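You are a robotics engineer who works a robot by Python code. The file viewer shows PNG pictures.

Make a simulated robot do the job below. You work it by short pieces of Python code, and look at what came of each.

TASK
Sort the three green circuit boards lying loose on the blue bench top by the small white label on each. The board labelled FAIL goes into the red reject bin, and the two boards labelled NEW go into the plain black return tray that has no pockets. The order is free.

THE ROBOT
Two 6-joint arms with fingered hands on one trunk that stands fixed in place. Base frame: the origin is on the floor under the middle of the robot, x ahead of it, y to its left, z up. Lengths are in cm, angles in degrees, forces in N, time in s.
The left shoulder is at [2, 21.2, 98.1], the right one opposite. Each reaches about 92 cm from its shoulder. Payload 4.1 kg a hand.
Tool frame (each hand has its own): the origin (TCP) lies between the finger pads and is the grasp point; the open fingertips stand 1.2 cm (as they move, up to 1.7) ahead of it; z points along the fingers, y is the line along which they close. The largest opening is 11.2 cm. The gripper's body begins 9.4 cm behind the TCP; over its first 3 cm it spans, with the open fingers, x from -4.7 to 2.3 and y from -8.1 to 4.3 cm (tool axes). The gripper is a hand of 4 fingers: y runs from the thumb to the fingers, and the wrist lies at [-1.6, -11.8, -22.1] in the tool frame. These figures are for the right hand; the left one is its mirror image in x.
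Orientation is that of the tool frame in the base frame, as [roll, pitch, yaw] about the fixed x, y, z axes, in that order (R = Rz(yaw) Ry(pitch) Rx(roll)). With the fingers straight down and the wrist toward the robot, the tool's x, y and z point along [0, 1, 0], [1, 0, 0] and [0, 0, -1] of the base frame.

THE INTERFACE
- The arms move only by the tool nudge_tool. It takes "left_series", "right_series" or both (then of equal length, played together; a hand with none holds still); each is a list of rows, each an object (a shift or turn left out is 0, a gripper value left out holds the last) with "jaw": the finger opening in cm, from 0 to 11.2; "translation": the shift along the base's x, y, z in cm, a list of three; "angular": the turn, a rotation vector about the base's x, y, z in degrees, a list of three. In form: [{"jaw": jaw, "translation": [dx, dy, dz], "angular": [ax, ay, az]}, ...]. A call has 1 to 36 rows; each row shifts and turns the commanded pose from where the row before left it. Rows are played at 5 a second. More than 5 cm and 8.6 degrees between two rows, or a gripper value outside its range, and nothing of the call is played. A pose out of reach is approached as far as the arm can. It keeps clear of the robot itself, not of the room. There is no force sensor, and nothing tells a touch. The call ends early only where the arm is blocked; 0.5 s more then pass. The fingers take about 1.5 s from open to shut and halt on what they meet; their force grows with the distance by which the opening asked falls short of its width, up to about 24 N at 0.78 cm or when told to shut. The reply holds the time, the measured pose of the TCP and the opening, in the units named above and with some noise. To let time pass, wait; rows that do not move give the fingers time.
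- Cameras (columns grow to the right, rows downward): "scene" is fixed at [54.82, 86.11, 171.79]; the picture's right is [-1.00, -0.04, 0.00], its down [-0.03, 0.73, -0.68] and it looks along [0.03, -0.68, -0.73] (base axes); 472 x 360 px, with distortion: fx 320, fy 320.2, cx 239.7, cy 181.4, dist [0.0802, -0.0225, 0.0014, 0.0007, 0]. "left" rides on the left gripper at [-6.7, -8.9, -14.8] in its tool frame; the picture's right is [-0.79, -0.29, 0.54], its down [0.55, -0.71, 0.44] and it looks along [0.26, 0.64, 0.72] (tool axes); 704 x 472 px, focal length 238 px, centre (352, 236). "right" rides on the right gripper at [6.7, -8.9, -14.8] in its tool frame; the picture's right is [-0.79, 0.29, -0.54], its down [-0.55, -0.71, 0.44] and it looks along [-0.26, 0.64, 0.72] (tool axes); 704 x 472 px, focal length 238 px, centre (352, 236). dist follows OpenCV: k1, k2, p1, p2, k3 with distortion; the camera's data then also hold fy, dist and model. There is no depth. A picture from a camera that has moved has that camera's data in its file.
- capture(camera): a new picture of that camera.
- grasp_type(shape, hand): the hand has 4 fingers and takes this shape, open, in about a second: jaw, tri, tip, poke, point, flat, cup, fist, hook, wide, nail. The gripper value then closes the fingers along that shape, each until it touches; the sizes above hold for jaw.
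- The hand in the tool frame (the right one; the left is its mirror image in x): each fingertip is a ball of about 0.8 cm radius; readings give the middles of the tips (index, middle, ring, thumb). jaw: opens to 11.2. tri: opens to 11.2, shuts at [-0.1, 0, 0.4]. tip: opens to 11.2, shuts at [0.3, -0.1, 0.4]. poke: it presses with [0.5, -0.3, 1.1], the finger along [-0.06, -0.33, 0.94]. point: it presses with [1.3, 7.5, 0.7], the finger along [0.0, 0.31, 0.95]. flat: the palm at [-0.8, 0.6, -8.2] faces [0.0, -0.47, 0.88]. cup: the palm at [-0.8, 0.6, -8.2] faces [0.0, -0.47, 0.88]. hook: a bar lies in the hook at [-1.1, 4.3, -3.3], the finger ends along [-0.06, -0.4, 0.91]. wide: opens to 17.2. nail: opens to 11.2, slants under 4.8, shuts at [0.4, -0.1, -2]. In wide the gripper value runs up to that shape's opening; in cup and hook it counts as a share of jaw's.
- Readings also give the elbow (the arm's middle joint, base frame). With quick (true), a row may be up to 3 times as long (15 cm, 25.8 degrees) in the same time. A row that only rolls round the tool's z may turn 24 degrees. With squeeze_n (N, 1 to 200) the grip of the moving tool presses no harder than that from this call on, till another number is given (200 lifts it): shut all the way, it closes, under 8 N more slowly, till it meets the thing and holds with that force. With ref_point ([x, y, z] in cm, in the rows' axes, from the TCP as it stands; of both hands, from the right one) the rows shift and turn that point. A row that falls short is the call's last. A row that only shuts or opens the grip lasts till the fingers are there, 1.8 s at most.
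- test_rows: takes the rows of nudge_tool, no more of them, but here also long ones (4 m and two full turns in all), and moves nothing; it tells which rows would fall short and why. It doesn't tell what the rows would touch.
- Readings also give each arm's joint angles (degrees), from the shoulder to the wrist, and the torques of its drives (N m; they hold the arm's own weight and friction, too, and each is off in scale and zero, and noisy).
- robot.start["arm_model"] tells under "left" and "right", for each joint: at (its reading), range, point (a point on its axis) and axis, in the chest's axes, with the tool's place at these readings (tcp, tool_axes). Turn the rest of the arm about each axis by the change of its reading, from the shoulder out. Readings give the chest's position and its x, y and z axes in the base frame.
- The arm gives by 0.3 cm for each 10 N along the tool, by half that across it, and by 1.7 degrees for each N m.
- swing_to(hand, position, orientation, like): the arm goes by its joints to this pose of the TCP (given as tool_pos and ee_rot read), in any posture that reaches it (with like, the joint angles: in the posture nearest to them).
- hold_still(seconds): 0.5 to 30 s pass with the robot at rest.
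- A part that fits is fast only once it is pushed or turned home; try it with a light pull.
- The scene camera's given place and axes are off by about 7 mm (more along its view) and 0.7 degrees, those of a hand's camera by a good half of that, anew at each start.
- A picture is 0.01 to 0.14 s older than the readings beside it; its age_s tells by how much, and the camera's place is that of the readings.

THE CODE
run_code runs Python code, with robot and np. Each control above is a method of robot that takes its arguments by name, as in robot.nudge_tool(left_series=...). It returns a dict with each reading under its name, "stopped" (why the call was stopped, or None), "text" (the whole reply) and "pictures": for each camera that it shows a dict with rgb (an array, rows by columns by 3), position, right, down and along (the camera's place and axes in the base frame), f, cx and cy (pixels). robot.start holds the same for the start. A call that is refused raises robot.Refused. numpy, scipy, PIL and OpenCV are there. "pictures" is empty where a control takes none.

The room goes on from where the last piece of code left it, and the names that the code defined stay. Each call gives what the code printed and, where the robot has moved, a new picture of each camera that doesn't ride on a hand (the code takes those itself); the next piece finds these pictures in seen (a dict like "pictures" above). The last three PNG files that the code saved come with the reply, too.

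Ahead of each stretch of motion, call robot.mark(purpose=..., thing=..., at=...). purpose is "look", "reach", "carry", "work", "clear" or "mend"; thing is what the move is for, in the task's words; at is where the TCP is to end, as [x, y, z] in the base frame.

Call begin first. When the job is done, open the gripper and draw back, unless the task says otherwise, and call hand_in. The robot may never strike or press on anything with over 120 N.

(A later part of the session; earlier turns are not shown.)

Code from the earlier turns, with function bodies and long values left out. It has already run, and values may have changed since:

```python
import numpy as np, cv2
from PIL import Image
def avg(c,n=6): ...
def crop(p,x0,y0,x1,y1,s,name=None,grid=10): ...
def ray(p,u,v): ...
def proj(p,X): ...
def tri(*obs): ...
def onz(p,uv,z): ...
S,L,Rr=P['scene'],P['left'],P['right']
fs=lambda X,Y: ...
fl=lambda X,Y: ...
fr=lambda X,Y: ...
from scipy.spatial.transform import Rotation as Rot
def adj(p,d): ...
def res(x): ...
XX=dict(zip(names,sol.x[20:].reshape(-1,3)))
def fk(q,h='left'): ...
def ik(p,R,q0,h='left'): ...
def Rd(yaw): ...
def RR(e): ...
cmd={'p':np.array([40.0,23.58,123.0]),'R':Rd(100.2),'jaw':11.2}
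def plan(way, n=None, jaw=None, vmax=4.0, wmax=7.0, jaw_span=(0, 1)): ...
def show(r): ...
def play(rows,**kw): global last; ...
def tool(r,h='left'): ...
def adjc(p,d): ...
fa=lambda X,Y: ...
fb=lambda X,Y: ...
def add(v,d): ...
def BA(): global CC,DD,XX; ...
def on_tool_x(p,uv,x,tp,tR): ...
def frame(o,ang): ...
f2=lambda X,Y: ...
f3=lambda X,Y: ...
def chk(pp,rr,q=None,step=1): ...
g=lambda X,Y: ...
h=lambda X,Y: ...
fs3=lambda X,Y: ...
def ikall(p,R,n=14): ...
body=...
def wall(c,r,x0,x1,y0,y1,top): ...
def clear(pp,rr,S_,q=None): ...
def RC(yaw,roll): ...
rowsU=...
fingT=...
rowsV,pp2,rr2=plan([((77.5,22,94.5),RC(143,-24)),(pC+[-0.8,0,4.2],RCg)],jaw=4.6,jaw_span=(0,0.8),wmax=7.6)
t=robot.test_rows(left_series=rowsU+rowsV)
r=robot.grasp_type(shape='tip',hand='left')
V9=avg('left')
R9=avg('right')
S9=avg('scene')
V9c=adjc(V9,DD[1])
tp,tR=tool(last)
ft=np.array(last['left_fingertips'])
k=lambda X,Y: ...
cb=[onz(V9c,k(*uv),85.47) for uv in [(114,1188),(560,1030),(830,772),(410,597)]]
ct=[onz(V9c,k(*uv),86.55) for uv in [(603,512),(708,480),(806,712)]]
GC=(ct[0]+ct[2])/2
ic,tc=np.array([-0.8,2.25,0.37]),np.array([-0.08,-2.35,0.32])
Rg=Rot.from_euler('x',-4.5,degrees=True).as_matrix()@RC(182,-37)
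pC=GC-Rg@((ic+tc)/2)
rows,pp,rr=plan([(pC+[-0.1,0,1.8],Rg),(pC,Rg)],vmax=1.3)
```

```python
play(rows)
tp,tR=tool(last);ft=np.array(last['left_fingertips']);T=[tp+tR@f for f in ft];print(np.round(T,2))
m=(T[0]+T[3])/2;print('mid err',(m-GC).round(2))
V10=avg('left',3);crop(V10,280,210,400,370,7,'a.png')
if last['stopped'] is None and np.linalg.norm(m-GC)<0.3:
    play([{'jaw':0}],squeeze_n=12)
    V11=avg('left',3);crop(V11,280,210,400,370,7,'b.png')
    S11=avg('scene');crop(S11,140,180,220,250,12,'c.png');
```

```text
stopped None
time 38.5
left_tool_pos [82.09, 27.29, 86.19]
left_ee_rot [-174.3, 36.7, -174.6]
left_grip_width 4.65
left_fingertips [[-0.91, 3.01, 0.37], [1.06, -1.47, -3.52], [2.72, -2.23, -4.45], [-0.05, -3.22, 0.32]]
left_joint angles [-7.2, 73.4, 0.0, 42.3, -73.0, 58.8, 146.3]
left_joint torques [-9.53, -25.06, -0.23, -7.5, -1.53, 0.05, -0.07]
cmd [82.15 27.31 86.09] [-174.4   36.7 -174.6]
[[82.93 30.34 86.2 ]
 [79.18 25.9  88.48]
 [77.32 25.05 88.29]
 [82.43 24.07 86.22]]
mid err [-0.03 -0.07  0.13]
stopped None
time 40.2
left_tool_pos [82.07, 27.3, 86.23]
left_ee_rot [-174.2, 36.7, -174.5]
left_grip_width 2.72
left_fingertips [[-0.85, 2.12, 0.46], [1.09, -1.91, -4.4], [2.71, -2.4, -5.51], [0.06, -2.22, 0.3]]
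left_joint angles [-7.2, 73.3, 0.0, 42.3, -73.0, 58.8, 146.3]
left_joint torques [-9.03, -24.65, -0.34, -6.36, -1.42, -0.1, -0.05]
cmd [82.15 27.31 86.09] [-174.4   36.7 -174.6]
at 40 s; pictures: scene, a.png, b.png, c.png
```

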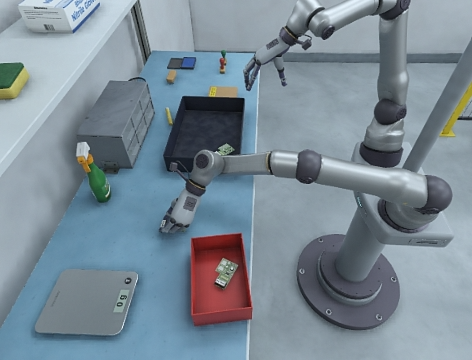

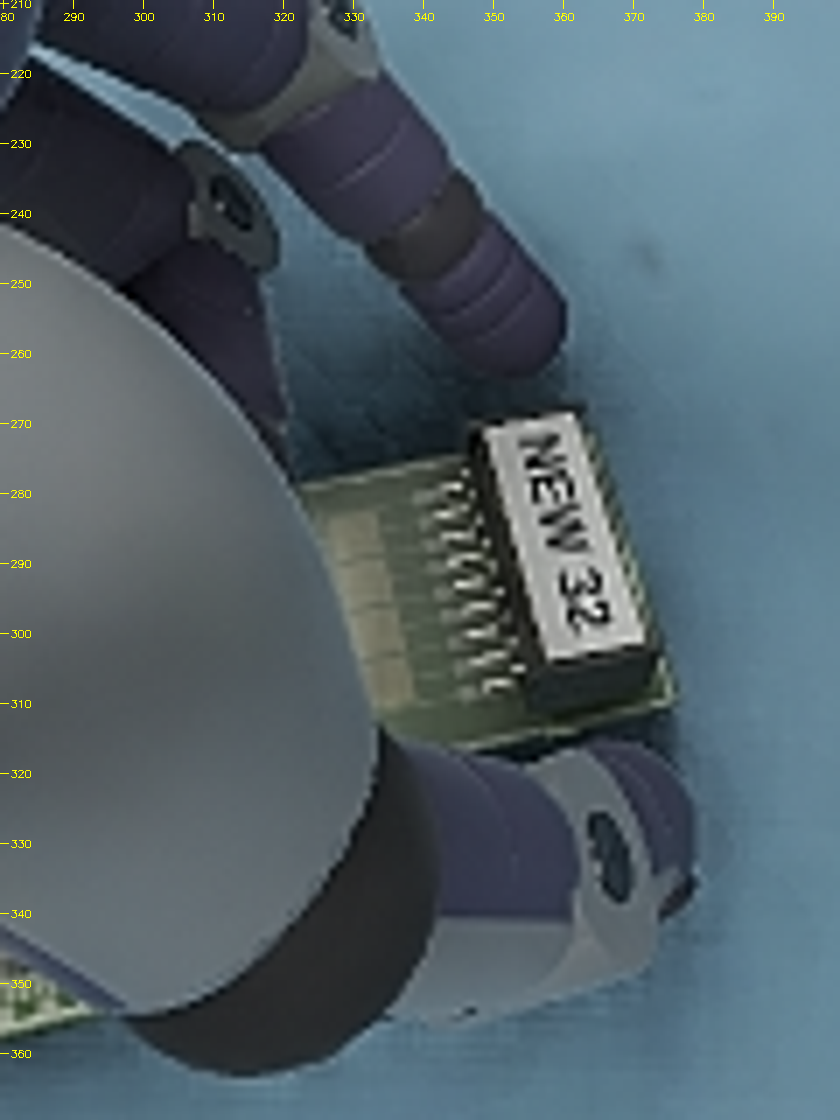

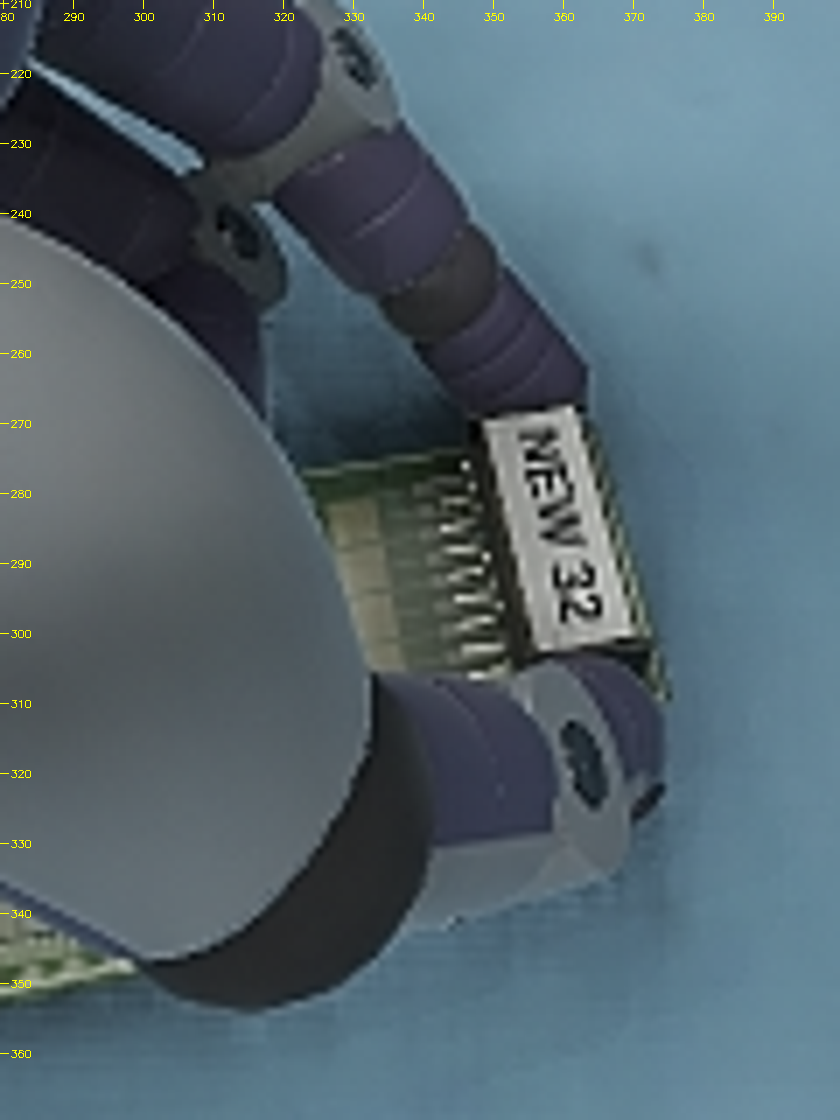

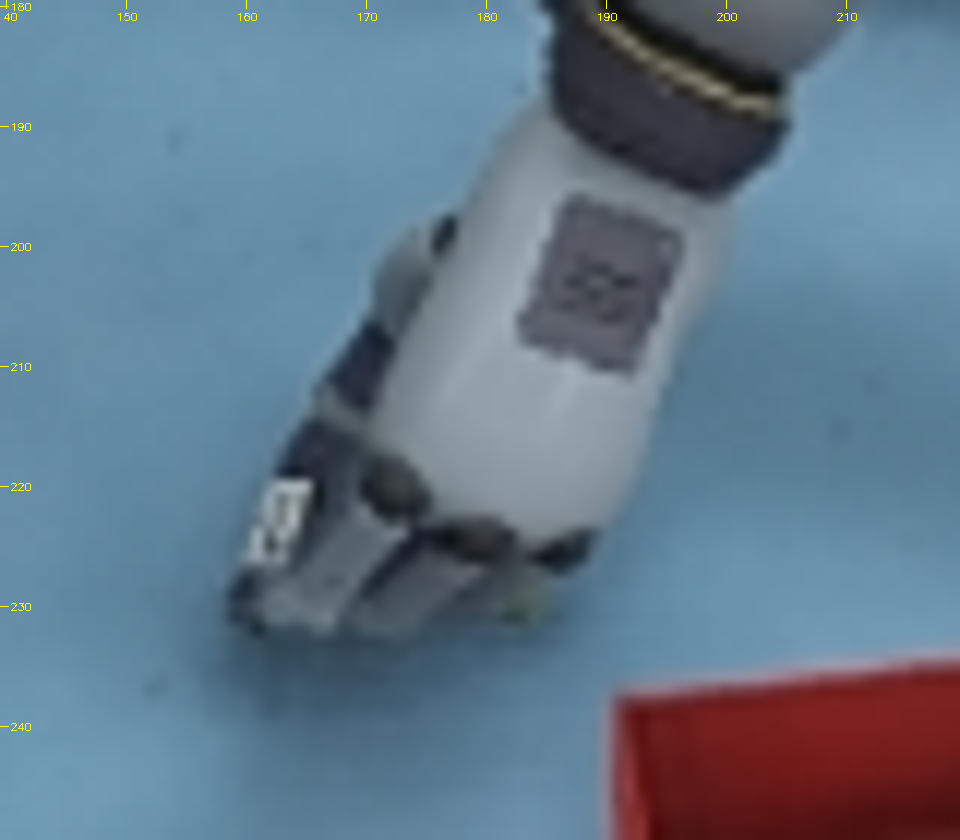

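```python
tp,tR=tool(last);p0=cmd['p'].copy();R0=cmd['R'].copy()
brdC=[(tuple(tR.T@(np.array(c)-tp)),0.3) for c in [(75.3,29.1,85.45),(75.37,23.9,85.45),(79.93,23.9,85.45),(83.64,25.5,85.45),(83.64,29,85.45)]]
Z=lambda a:Rot.from_euler('z',a,degrees=True).as_matrix()@R0
pT2=np.array([77.0,-11.0,86.85])
save=dict(cmd)
rows1,pp,rr=plan([(p0+[-0.2,0,2.5],R0),((80.0,23.5,93.5),Z(-16))],vmax=2.2)
q1=clear(pp,rr,body+fingT+brdC)
cmd['p']=pp[-1].copy();cmd['R']=rr[-1].as_matrix()
rows2,pp2,rr2=plan([((78,12,96.5),Z(-45)),((76.5,-2,96.5),Z(-72)),(pT2+[-0.3,1.2,8.3],Z(-80)),(pT2+[0,0,3.5],Z(-81)),(pT2,Z(-81))],vmax=3.3)
q2=clear(pp2,rr2,body+fingT+brdC,q1);cmd.update(save)
print([ (pT2+Z(-81)@np.array(s)).round(1) for s,r in brdC])
print(len(rows1),len(rows2),robot.test_rows(left_series=rows1+rows2)['text'])
```

```text
[82.2 27.3 86.1] [ -7.  73.   0.  42. -73.  59. 146.] e 0.0 dq 0 tray 7.2 bin 4.7 right 23.4 low 85.0
[82.1 27.3 86.5] [ -7.  73.   0.  42. -73.  59. 146.] e 0.0 dq 1 tray 7.4 bin 4.7 right 23.2 low 85.4
[82.  27.3 88.1] [ -8.  72.   0.  41. -72.  60. 144.] e 0.0 dq 2 tray 8.2 bin 4.8 right 22.6 low 87.0
[81.8 27.2 89.6] [ -8.  68.   0.  48. -73.  57. 145.] e 0.0 dq 6 tray 9.7 bin 4.9 right 22.8 low 88.5
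[81.4 26.5 91. ] [ -8.  64.   0.  55. -75.  54. 145.] e 0.0 dq 7 tray 11.1 bin 5.6 right 22.7 low 89.9
[80.8 25.3 92.2] [ -8.  60.   0.  61. -76.  50. 145.] e 0.0 dq 6 tray 12.1 bin 6.7 right 22.3 low 91.2
[80.2 23.9 93.2] [ -9.  57.   0.  65. -77.  48. 145.] e 0.0 dq 5 tray 12.8 bin 8.0 right 21.8 low 92.2
[80.  23.5 93.5] [ -9.  56.   0.  67. -78.  47. 144.] e 0.0 dq 1 tray 12.9 bin 8.3 right 21.6 low 92.4
[80.  23.5 93.5] [ -9.  56.   0.  67. -78.  47. 144.] e 0.0 dq 0 tray 12.9 bin 8.3 right 21.6 low 92.4
[80.  23.4 93.6] [ -9.  56.   0.  67. -78.  47. 144.] e 0.0 dq 0 tray 13.0 bin 8.4 right 21.6 low 92.5
[79.9 22.8 93.8] [ -9.  55.   0.  68. -78.  46. 144.] e 0.0 dq 1 tray 13.1 bin 8.8 right 21.4 low 92.7
[79.6 21.7 94.3] [-10.  54.   0.  70. -78.  44. 143.] e 0.0 dq 2 tray 13.4 bin 9.8 right 21.1 low 93.2
[79.3 19.8 95. ] [-10.  53.   0.  72. -79.  41. 140.] e 0.0 dq 3 tray 13.1 bin 11.2 right 20.7 low 93.9
[78.8 17.5 95.7] [-11.  51.   0.  74. -78.  37. 137.] e 0.0 dq 4 tray 11.4 bin 13.0 right 20.1 low 94.6
[78.4 15.  96.3] [-12.  50.   0.  75. -77.  33. 132.] e 0.0 dq 5 tray 9.5 bin 15.0 right 19.3 low 95.2
[78.  12.3 96.5] [-13.  50.   0.  75. -74.  29. 126.] e 0.0 dq 6 tray 7.4 bin 16.9 right 18.4 low 95.4
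[77.7  9.6 96.5] [-14.  50.   0.  75. -71.  27. 120.] e 0.0 dq 6 tray 5.1 bin 19.0 right 17.2 low 95.4
[77.2  6.7 96.5] [-16.  51.   0.  74. -65.  24. 112.] e 0.0 dq 8 tray 3.0 bin 21.3 right 15.6 low 95.4
[76.9  3.8 96.5] [-18.  53.   0.  71. -57.  23. 101.] e 0.0 dq 11 tray 2.5 bin 23.9 right 13.6 low 95.4
[76.6  0.8 96.5] [-20.  55.   0.  65. -44.  24.  86.] e 0.0 dq 15 tray 2.5 bin 26.6 right 11.4 low 95.4
[76.5 -2.2 96.5] [-22.  59.   0.  56. -31.  27.  71.] e 0.0 dq 16 tray 2.5 bin 28.8 right 9.4 low 95.4
[76.5 -5.5 96.3] [-24.  63.   0.  48. -26.  31.  64.] e 0.0 dq 8 tray 2.3 bin 31.2 right 6.8 low 95.2
[76.6 -8.6 95.7] [-25.  69.   0.  37. -20.  37.  58.] e 0.0 dq 11 tray 3.9 bin 32.9 right 4.7 low 94.6
[ 76.8 -10.2  94.6] [-26.  74.   0.  28. -17.  41.  53.] e 0.0 dq 9 tray 5.2 bin 32.5 right 3.9 low 93.5
[ 77.  -10.9  91.6] [-25.  76.   0.  29. -17.  37.  53.] e 0.0 dq 3 tray 3.8 bin 31.7 right 3.9 low 90.5
[ 77.  -11.   89.2] [-25.  76.   0.  33. -18.  33.  54.] e 0.0 dq 4 tray 2.9 bin 31.0 right 4.9 low 88.1
[ 77.  -11.   87.7] [-24.  76.   0.  36. -18.  30.  55.] e 0.0 dq 3 tray 2.6 bin 30.6 right 5.8 low 86.6
[ 77. -11.  87.] [-24.  76.   0.  37. -19.  29.  55.] e 0.0 dq 1 tray 2.4 bin 30.3 right 6.3 low 85.9
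[ 77.  -11.   86.9] [-24.  77.   0.  37. -19.  29.  55.] e 0.0 dq 0 tray 2.4 bin 30.3 right 6.4 low 85.8
[array([77.7, -4. , 86.1]), array([72.6, -4.9, 86.1]), array([73.3, -9.4, 86.1]), array([ 75.5, -12.8,  86.1]), array([ 78.9, -12.3,  86.1])]
7 20 every row is in reach
left fingertips at the last pose, as now bent (base frame): [[79.2, -11.5, 86.7], [74.6, -7.9, 89.8], [73.8, -6.1, 89.8], [74.8, -11.6, 86.7]]
at 40 s; pictures: scene
```

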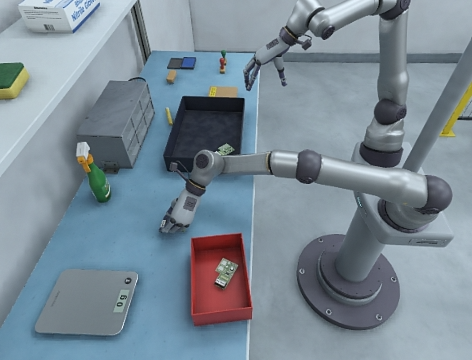

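```python
robot.mark(purpose='carry',thing='circuit board labelled NEW to the black return tray',at=pT2.tolist())
play(rows1)
V12=avg('left',3)
a=np.hstack([crop(V11,240,200,400,380,4),crop(V12,240,200,400,380,4)]);Image.fromarray(a).save('a.png')
S12=avg('scene');crop(S12,140,150,240,250,10,'c.png');
```

```text
stopped None
time 42.0
left_tool_pos [79.82, 23.38, 93.47]
left_ee_rot [-174.5, 37.0, 169.3]
left_grip_width 2.89
left_fingertips [[-0.88, 1.97, 0.43], [1.14, -1.98, -5.34], [2.81, -2.26, -6.22], [0.07, -2.37, 0.3]]
left_joint angles [-9.2, 56.0, 0.0, 67.2, -78.4, 46.7, 145.3]
left_joint torques [-8.55, -23.64, -0.29, -7.72, -1.31, 0.06, -0.06]
cmd [80.  23.5 93.5] [-174.4   36.7  169.4]
at 42 s; pictures: scene, a.png, c.png
```

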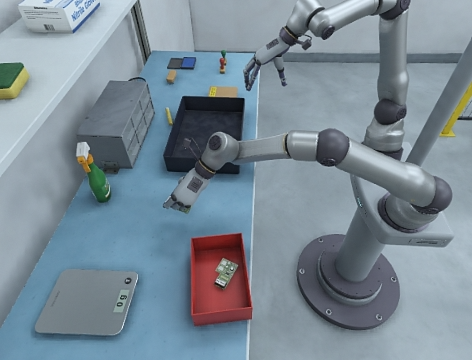

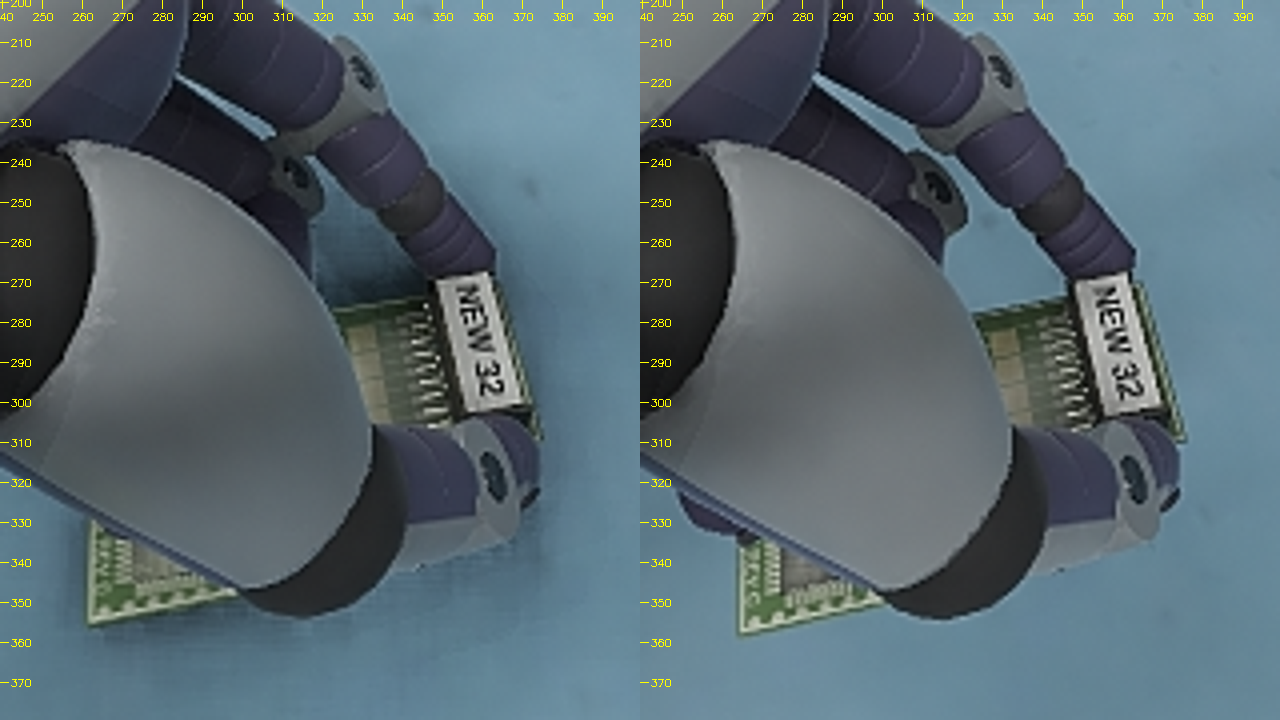

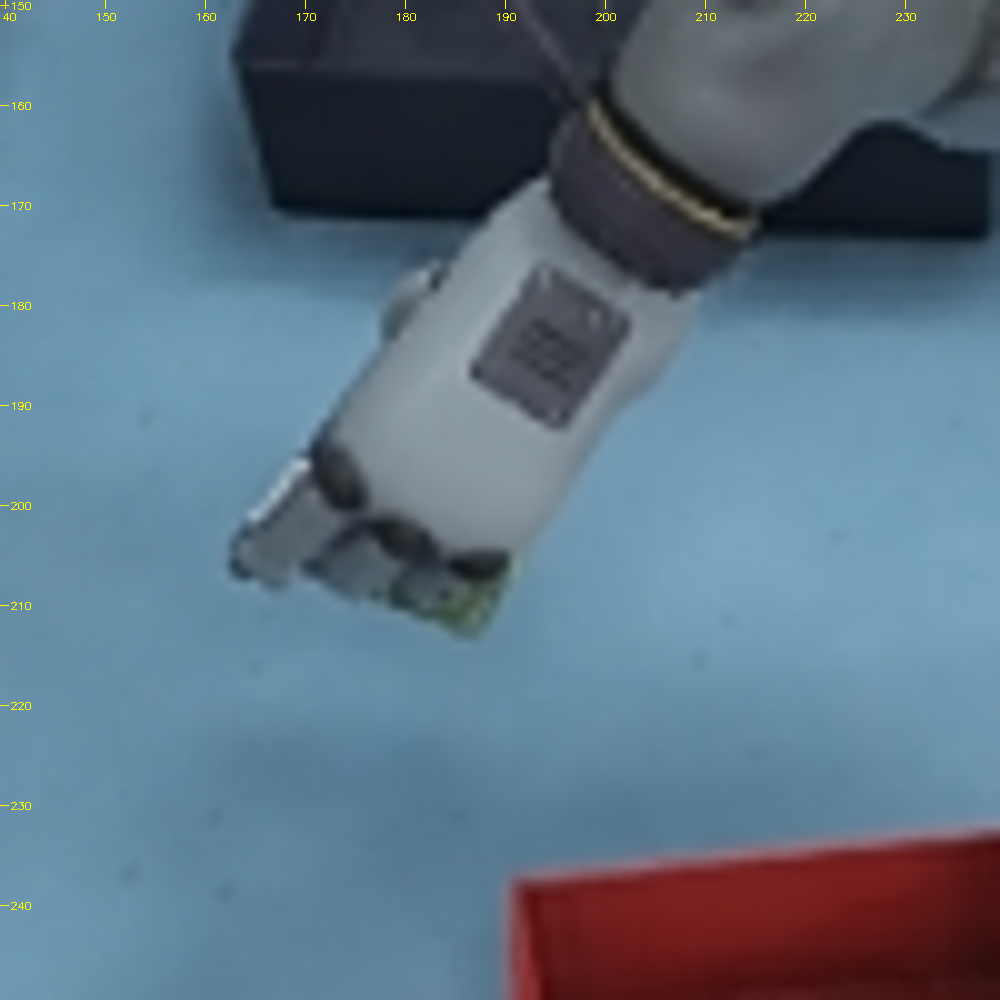

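```python
tp2,tR2=tool(last);V12c=adjc(V12,DD[1]);V11c=adjc(V11,DD[1])
c0=onz(V11c,(240+88/4,200+627/4),85.47);print(c0)
ct_=tR.T@(c0-tp);ft=np.array(last['left_fingertips']);m_=(ft[0]+ft[3])/2;ax=(ft[0]-ft[3]);ax/=np.linalg.norm(ax)
for a_ in (-12,-8,-4,0,4,8,12,16):
    X=tp2+tR2@(m_+Rot.from_rotvec(np.radians(a_)*ax).apply(ct_-m_));print(a_,proj(V12c,X).round(1),round(X[2]-tp2[2],2))
print('seen',(240+(738-640)/4,200+637/4))
```

```text
[75.11748172 24.2984507  85.47      ]
-12 [268.8 359.5] -2.24
-8 [265.5 358.4] -1.77
-4 [262.6 357.2] -1.29
0 [260.  355.9] -0.81
4 [257.8 354.5] -0.32
8 [256.  352.9] 0.17
12 [254.7 351.2] 0.66
16 [254.  349.4] 1.14
seen (264.5, 359.25)
at 42 s; pictures: none, as the robot has not moved
```

```python
brdC2=[(tuple(m_+Rot.from_rotvec(np.radians(-9)*ax).apply(np.array(s)-m_)),r) for s,r in brdC]
rows2,pp2,rr2=plan([((78,12,97.8),Z(-45)),((76.3,-2,97.8),Z(-71)),(pT2+[-0.5,1.3,9.3],Z(-79)),(pT2+[0,0,3.5],Z(-81)),(pT2,Z(-81))],vmax=3.1)
q2=clear(pp2,rr2,body+fingT+brdC2)
t=robot.test_rows(left_series=rows2)['text'];print(t);assert 'every row is in reach' in t
play(rows2,squeeze_n=17)
V13=avg('left',3);Image.fromarray(V13['rgb']).resize((1408,944),Image.BICUBIC).save('a.png')
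R13=avg('right',3);crop(R13,200,100,420,320,5,'b.png',20);
```

```text
[80.  23.5 93.5] [ -9.  56.   0.  67. -78.  47. 144.] e 0.0 dq 1 tray 12.9 bin 8.3 right 21.6 low 91.3
[80.  23.4 93.6] [ -9.  56.   0.  67. -78.  47. 144.] e 0.0 dq 0 tray 13.0 bin 8.5 right 21.6 low 91.3
[79.9 22.9 93.9] [-10.  55.   0.  68. -78.  46. 144.] e 0.0 dq 1 tray 13.2 bin 8.9 right 21.4 low 91.6
[79.6 21.7 94.5] [-10.  54.   0.  69. -78.  44. 142.] e 0.0 dq 2 tray 13.5 bin 9.9 right 21.0 low 92.3
[79.3 19.9 95.5] [-11.  53.   0.  71. -77.  41. 139.] e 0.0 dq 3 tray 13.3 bin 11.5 right 20.4 low 93.3
[78.9 17.6 96.6] [-12.  51.   0.  73. -76.  38. 135.] e 0.0 dq 5 tray 11.8 bin 13.5 right 19.7 low 94.3
[78.5 15.  97.4] [-13.  50.   0.  73. -74.  34. 129.] e 0.0 dq 6 tray 10.0 bin 15.6 right 18.9 low 95.2
[78.1 12.4 97.8] [-14.  50.   0.  74. -71.  31. 123.] e 0.0 dq 6 tray 8.1 bin 17.5 right 18.0 low 95.5
[77.7  9.8 97.8] [-15.  50.   0.  73. -67.  28. 117.] e 0.0 dq 6 tray 6.0 bin 19.5 right 16.8 low 95.6
[77.2  7.  97.8] [-17.  51.   0.  72. -63.  26. 110.] e 0.0 dq 7 tray 4.4 bin 21.7 right 15.3 low 95.6
[76.8  4.2 97.8] [-18.  52.   0.  70. -56.  25. 101.] e 0.0 dq 9 tray 3.7 bin 24.0 right 13.5 low 95.6
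[76.5  1.4 97.8] [-20.  54.   0.  66. -47.  25.  90.] e 0.0 dq 12 tray 3.4 bin 26.5 right 11.6 low 95.6
[76.3 -1.4 97.8] [-22.  57.   0.  59. -35.  28.  76.] e 0.0 dq 14 tray 2.8 bin 29.1 right 9.6 low 95.6
[76.3 -4.4 97.6] [-24.  61.   0.  51. -29.  31.  68.] e 0.0 dq 8 tray 2.4 bin 31.2 right 7.2 low 95.4
[76.4 -7.6 97.1] [-25.  66.   0.  42. -24.  35.  63.] e 0.0 dq 9 tray 3.4 bin 33.2 right 4.9 low 94.8
[76.5 -9.7 96.2] [-26.  71.   0.  32. -19.  40.  56.] e 0.0 dq 10 tray 4.9 bin 33.3 right 3.8 low 93.9
[ 76.7 -10.5  94.1] [-26.  74.   0.  29. -18.  39.  54.] e 0.0 dq 3 tray 5.3 bin 32.6 right 3.5 low 91.8
[ 77. -11.  91.] [-25.  76.   0.  30. -17.  36.  53.] e 0.0 dq 3 tray 3.6 bin 31.6 right 4.1 low 88.8
[ 77.  -11.   88.9] [-24.  76.   0.  34. -18.  33.  54.] e 0.0 dq 4 tray 2.8 bin 30.9 right 5.1 low 86.7
[ 77.  -11.   87.6] [-24.  76.   0.  36. -18.  30.  55.] e 0.0 dq 2 tray 2.5 bin 30.5 right 5.9 low 85.4
[ 77. -11.  87.] [-24.  76.   0.  37. -19.  29.  55.] e 0.0 dq 1 tray 2.4 bin 30.3 right 6.3 low 84.8
[ 77.  -11.   86.8] [-24.  77.   0.  37. -19.  29.  55.] e 0.0 dq 0 tray 2.4 bin 30.3 right 6.4 low 84.6
every row is in reach
left fingertips at the last pose, as now bent (base frame): [[79.1, -11.5, 86.8], [74.5, -7.3, 90.5], [73.7, -5.6, 90.3], [74.7, -11.6, 86.7]]
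stopped None
time 46.6
left_tool_pos [77.16, -10.88, 86.8]
left_ee_rot [-174.4, 37.0, 104.6]
left_grip_width 2.93
left_fingertips [[-0.88, 1.97, 0.43], [1.09, -2.0, -5.54], [2.81, -2.34, -6.3], [-0.1, -2.23, 0.39]]
left_joint angles [-23.7, 76.4, 0.0, 37.3, -19.0, 28.4, 55.3]
left_joint torques [-8.69, -25.59, -0.32, -8.19, -0.97, -1.11, -0.01]
cmd [ 77.   -11.    86.85] [-174.4   36.7  104.4]
at 47 s; pictures: scene, a.png, b.png
```

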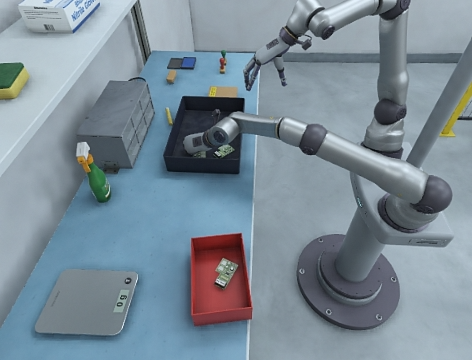

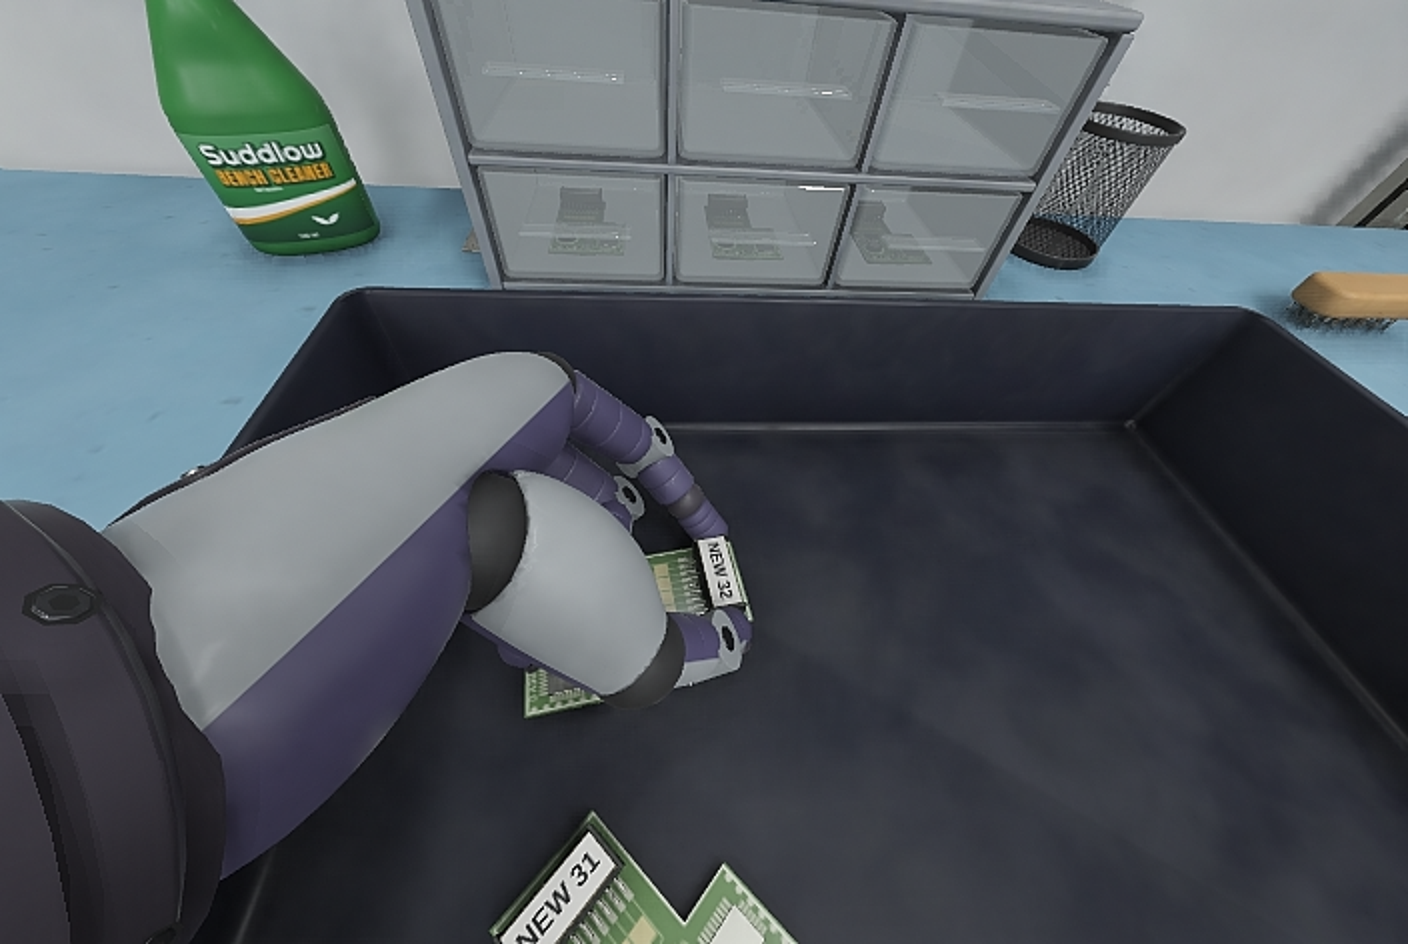

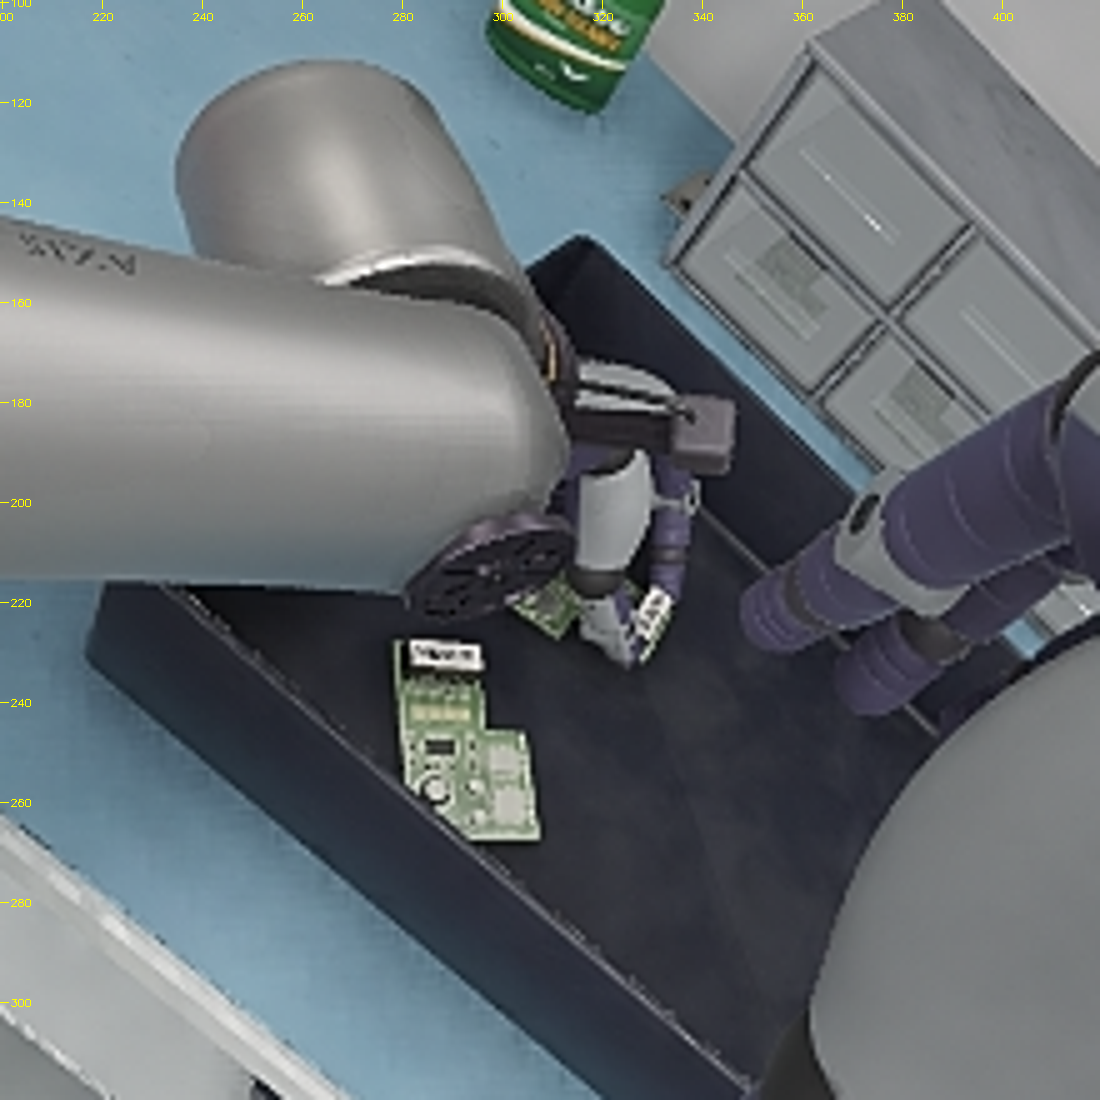

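```python
V13c=adjc(V13,DD[1]);rr_=lambda X,Y:(200+X/5,100+Y/5)
print('C free corner',tri((V13c,(526/2,717/2)),(CC['R'],rr_(557,638))))
print('C label',tri((V13c,(719/2,571/2)),(CC['R'],rr_(653,616))))
print('B corner3',tri((V13c,(724/2,864/2)),(CC['R'],rr_(526,731))))
print('B corner4',tri((V13c,(684/2,921/2)),(CC['R'],rr_(486,730))))
print('B label',tri((V13c,(560/2,902/2)),(CC['R'],rr_(445,655))))
a=np.hstack([crop(V11,240,200,400,380,4),crop(V13,240,200,400,380,4)]);Image.fromarray(a).save('a.png')
```

```text
C free corner (array([71.08, -7.36, 90.22]), [np.float64(1.83), np.float64(1.83)])
C label (array([ 77.12, -11.44,  87.13]), [np.float64(0.02), np.float64(0.02)])
B corner3 (array([ 68.43, -10.63,  86.28]), [np.float64(0.04), np.float64(0.04)])
B corner4 (array([67.34, -9.41, 86.06]), [np.float64(0.05), np.float64(0.05)])
B label (array([68.1 , -6.22, 87.03]), [np.float64(0.06), np.float64(0.06)])
at 47 s; pictures: a.png
```

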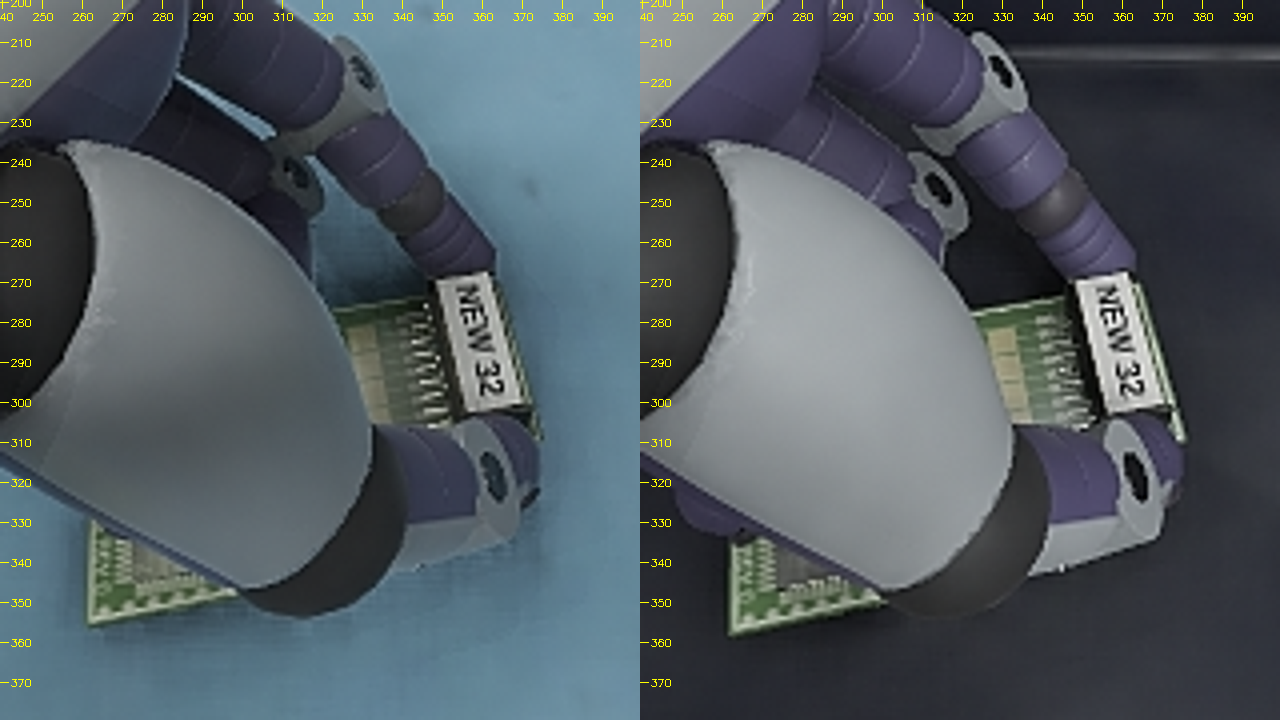

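```python
p0=cmd['p'].copy();R0=cmd['R'].copy();save=dict(cmd);cmd['jaw']=4.7
pE=np.array([66,6,104.])
rowsE,ppE,rrE=plan([(p0+[0,0,3.5],R0),(p0+[-0.7,1.5,9],R0),((72,-1.5,101),RC(101,-30)),(pE,RC(100,-22))],vmax=3.6,jaw=11.0,jaw_span=(0.5,1))
cmd.update(save)
clear(ppE,rrE,body+fingT)
t=robot.test_rows(left_series=rowsE)['text'];print(t);assert 'every row is in reach' in t
robot.mark(purpose='clear',thing='circuit board labelled NEW',at=pE.tolist())
play([{'jaw':4.7}]);assert last['left_grip_width']>4.2
play(rowsE)
V14=avg('left',3);Image.fromarray(V14['rgb']).resize((1408,944),Image.BICUBIC).save('a.png')
S14=avg('scene');Image.fromarray(np.hstack([crop(S,60,40,290,350,3,grid=0),crop(S14,60,40,290,350,3,grid=0)])).save('b.png')
R14=avg('right',3);Image.fromarray(R14['rgb']).resize((1408,944),Image.BICUBIC).save('c.png')
```

```text
[ 77.  -11.   86.8] [-24.  77.   0.  37. -19.  29.  55.] e 0.0 dq 1 tray 2.4 bin 30.3 right 6.4 low 85.9
[ 77.  -11.   87.2] [-24.  76.   0.  37. -19.  29.  55.] e 0.0 dq 0 tray 2.4 bin 30.4 right 6.2 low 86.2
[ 77.  -11.   88.5] [-24.  76.   0.  35. -18.  32.  54.] e 0.0 dq 2 tray 2.7 bin 30.8 right 5.3 low 87.6
[ 77.  -11.   91.1] [-25.  76.   0.  29. -16.  37.  53.] e 0.0 dq 5 tray 3.6 bin 31.6 right 4.1 low 90.2
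[ 76.6 -10.2  94.2] [-26.  74.   0.  28. -16.  40.  52.] e 0.0 dq 3 tray 5.5 bin 32.4 right 4.0 low 93.3
[76.1 -9.  96.6] [-26.  69.   0.  34. -17.  40.  52.] e 0.0 dq 5 tray 6.2 bin 33.3 right 4.5 low 95.6
[75.  -6.9 98.3] [-26.  62.   0.  45. -21.  36.  55.] e 0.0 dq 11 tray 6.4 bin 33.2 right 5.4 low 97.4
[73.6 -4.3 99.7] [-25.  56.   0.  56. -26.  32.  58.] e 0.0 dq 11 tray 7.2 bin 32.1 right 7.2 low 98.7
[ 72.1  -1.7 100.9] [-24.  50.   0.  65. -31.  29.  61.] e 0.0 dq 9 tray 8.1 bin 31.1 right 7.9 low 99.8
[ 70.6   0.6 102. ] [-24.  46.   0.  70. -33.  29.  61.] e 0.0 dq 5 tray 8.2 bin 30.1 right 9.0 low 100.9
[ 68.8   2.8 102.9] [-23.  41.   0.  75. -35.  30.  61.] e 0.0 dq 5 tray 8.9 bin 29.0 right 10.4 low 101.9
[ 67.1   4.8 103.6] [-23.  38.   0.  80. -37.  31.  61.] e 0.0 dq 4 tray 9.7 bin 27.8 right 11.7 low 102.6
[ 66.2   5.8 103.9] [-23.  36.   0.  82. -38.  31.  61.] e 0.0 dq 2 tray 10.2 bin 27.1 right 12.5 low 102.9
[ 66.   6. 104.] [-23.  35.   0.  83. -38.  31.  61.] e 0.0 dq 1 tray 10.3 bin 26.9 right 12.7 low 102.9
every row is in reach
left fingertips at the last pose, as now bent (base frame): [[68.1, 5.5, 103.9], [63.5, 8.7, 108.6], [62.8, 10.5, 108.7], [63.9, 5.4, 103.7]]
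stopped None
time 48.0
left_tool_pos [77.16, -10.88, 86.8]
left_ee_rot [-174.4, 37.0, 104.6]
left_grip_width 4.74
left_fingertips [[-0.85, 3.05, 0.35], [1.09, -1.58, -3.55], [2.63, -2.17, -4.69], [0.01, -3.17, 0.23]]
left_joint angles [-23.7, 76.4, 0.0, 37.3, -19.0, 28.4, 55.3]
left_joint torques [-8.85, -25.88, -0.28, -7.76, -0.97, -1.14, -0.02]
cmd [ 77.   -11.    86.85] [-174.4   36.7  104.4]
stopped None
time 51.1
left_tool_pos [65.88, 6.3, 103.95]
left_ee_rot [179.8, 22.2, 100.3]
left_grip_width 10.46
left_fingertips [[-1.19, 6.1, 0.36], [1.08, -1.55, -3.5], [2.75, -2.2, -4.46], [-0.03, -6.29, 0.27]]
left_joint angles [-22.7, 34.9, 0.0, 83.6, -38.9, 30.5, 61.5]
left_joint torques [-6.91, -17.28, -0.28, -8.07, -1.01, -0.86, -0.06]
cmd [ 66.   6. 104.] [180.  22. 100.]
at 51 s; pictures: scene, a.png, b.png, c.png
```

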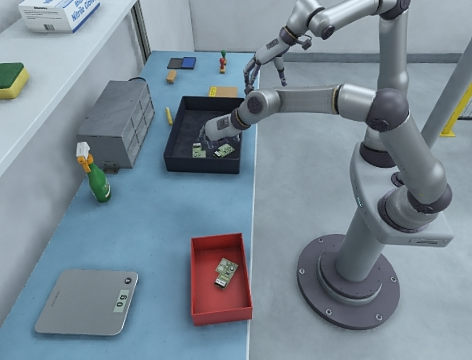

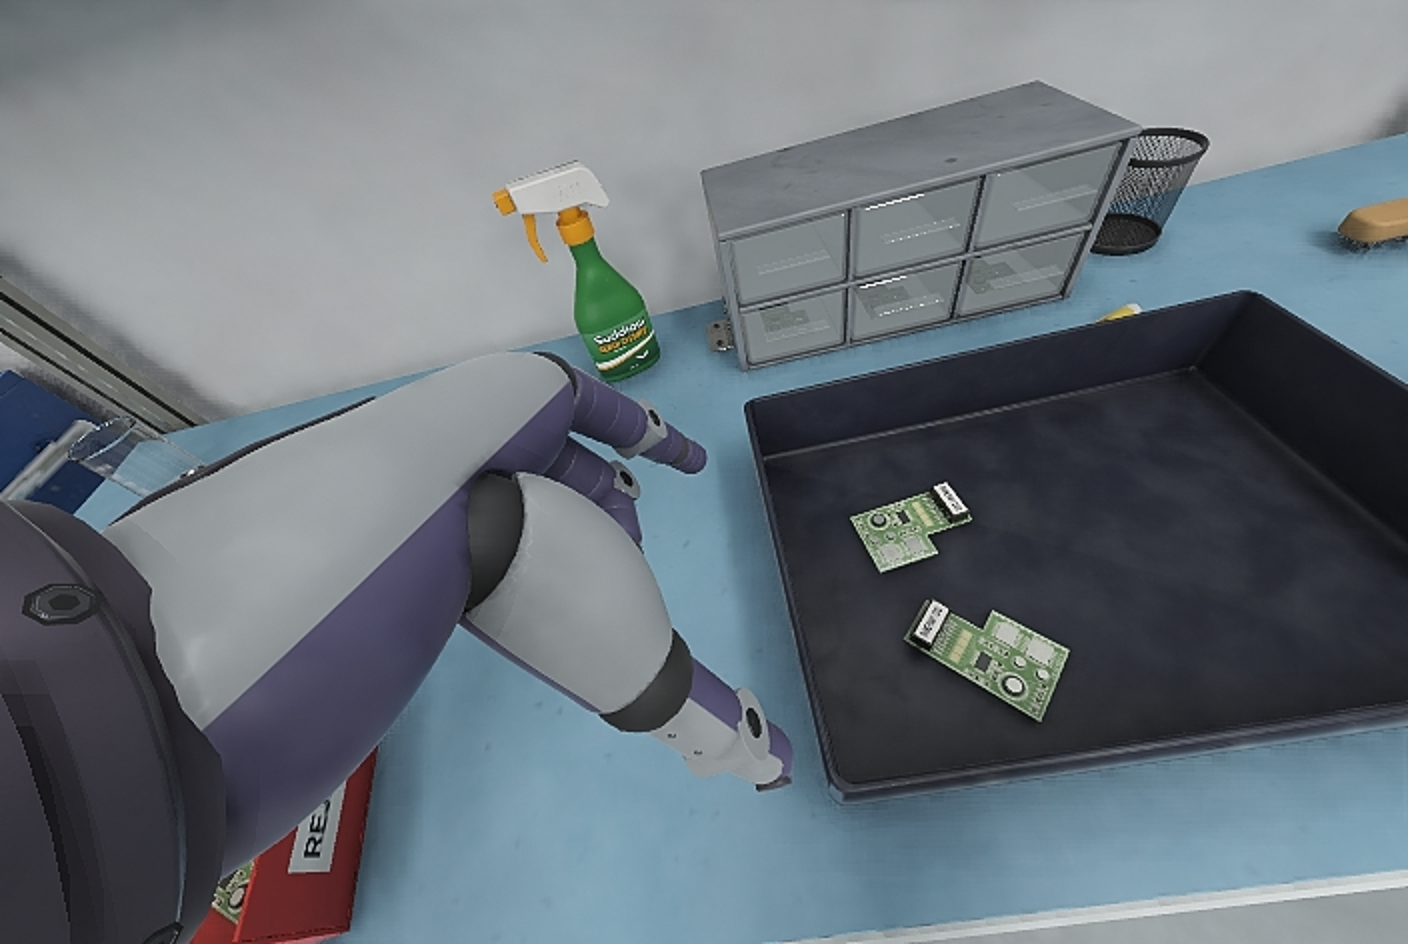

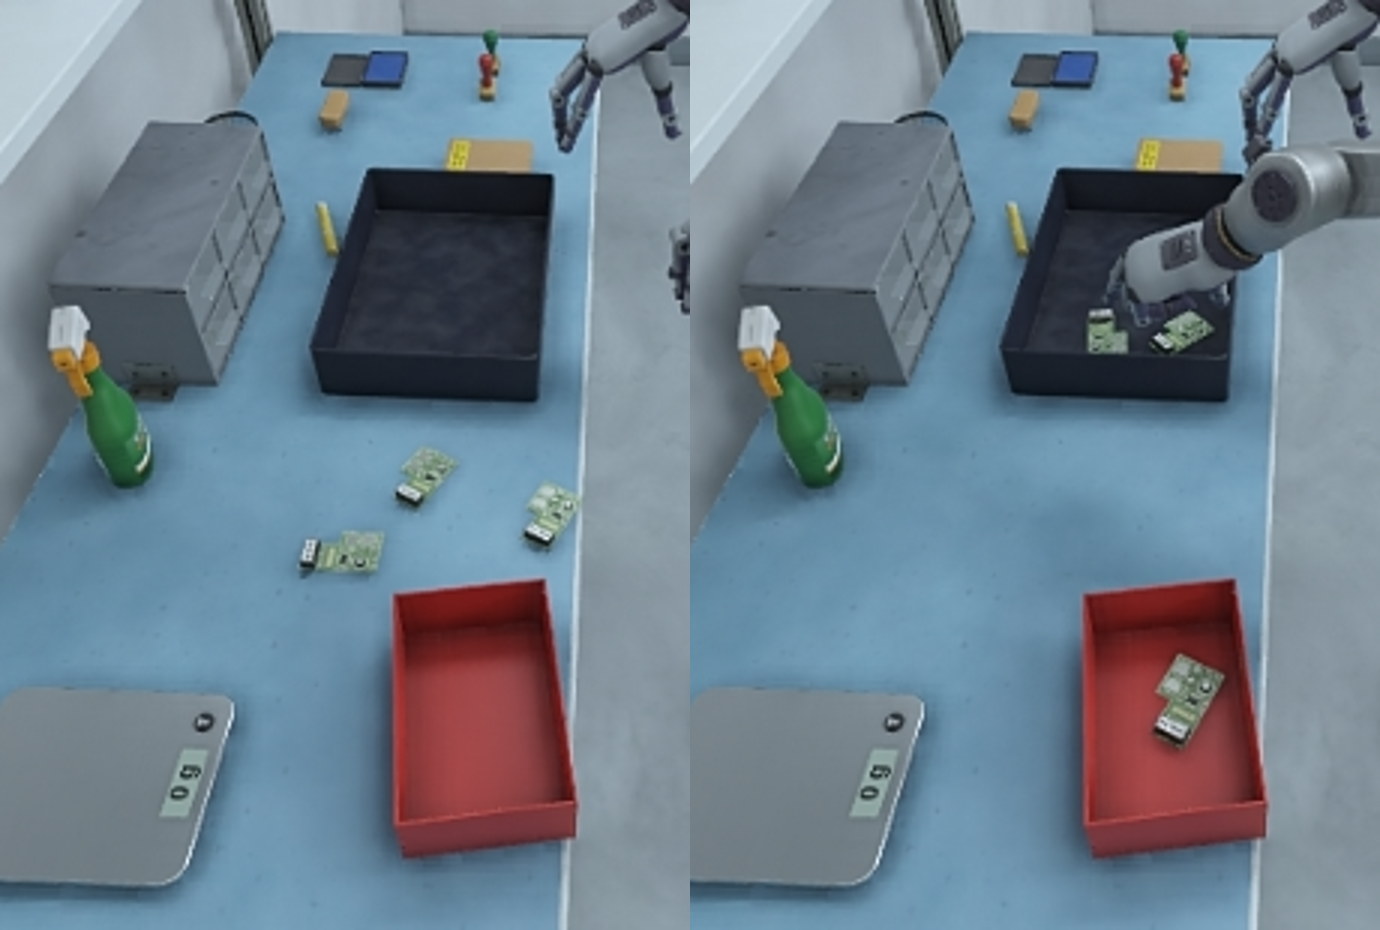

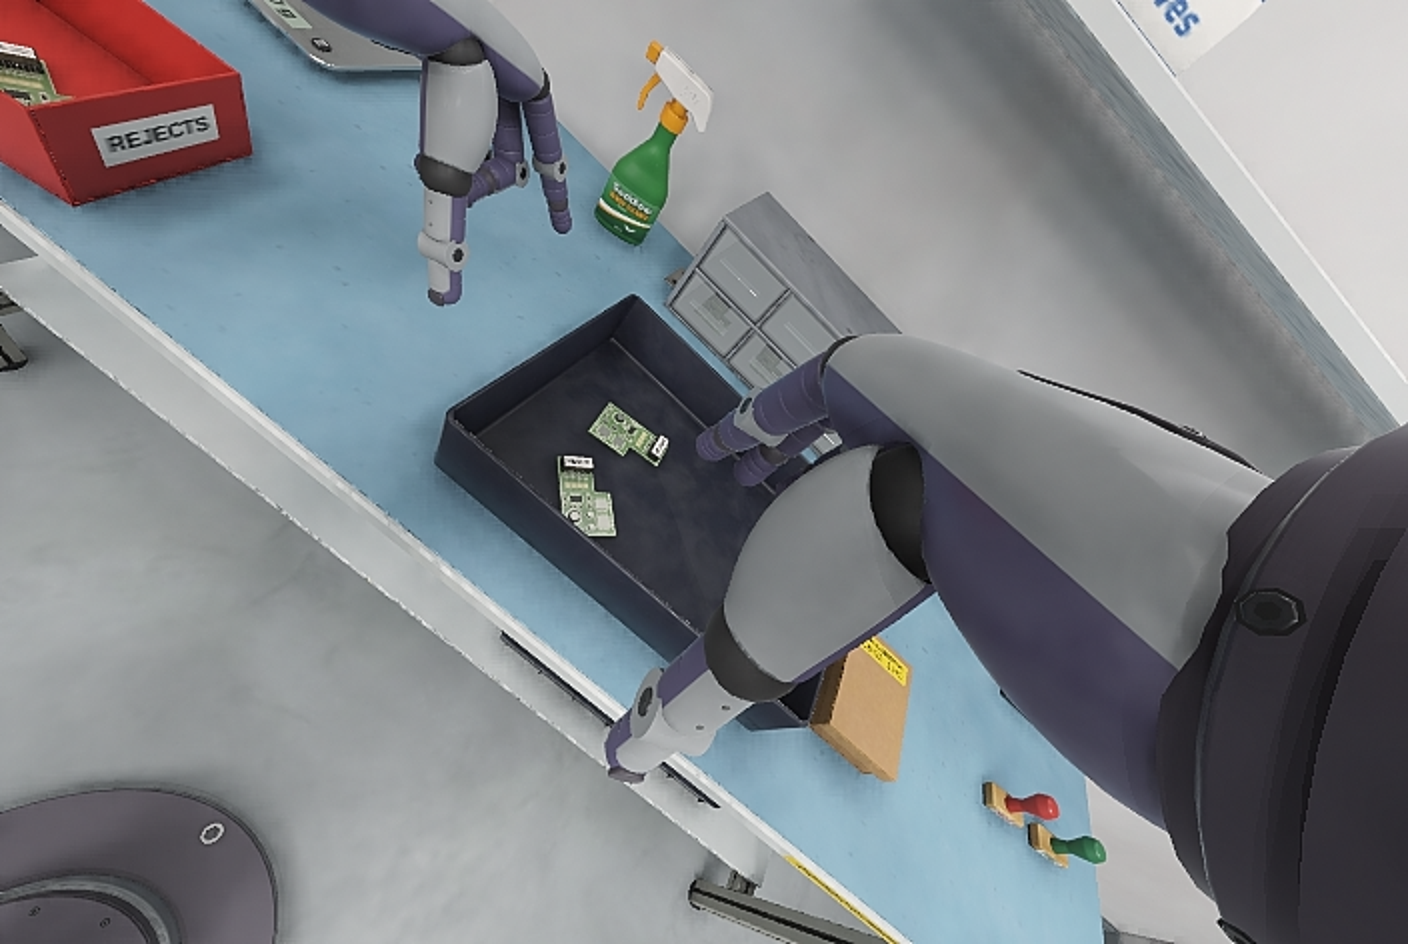

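Request:
hand_in()

```text
Handed in.
```

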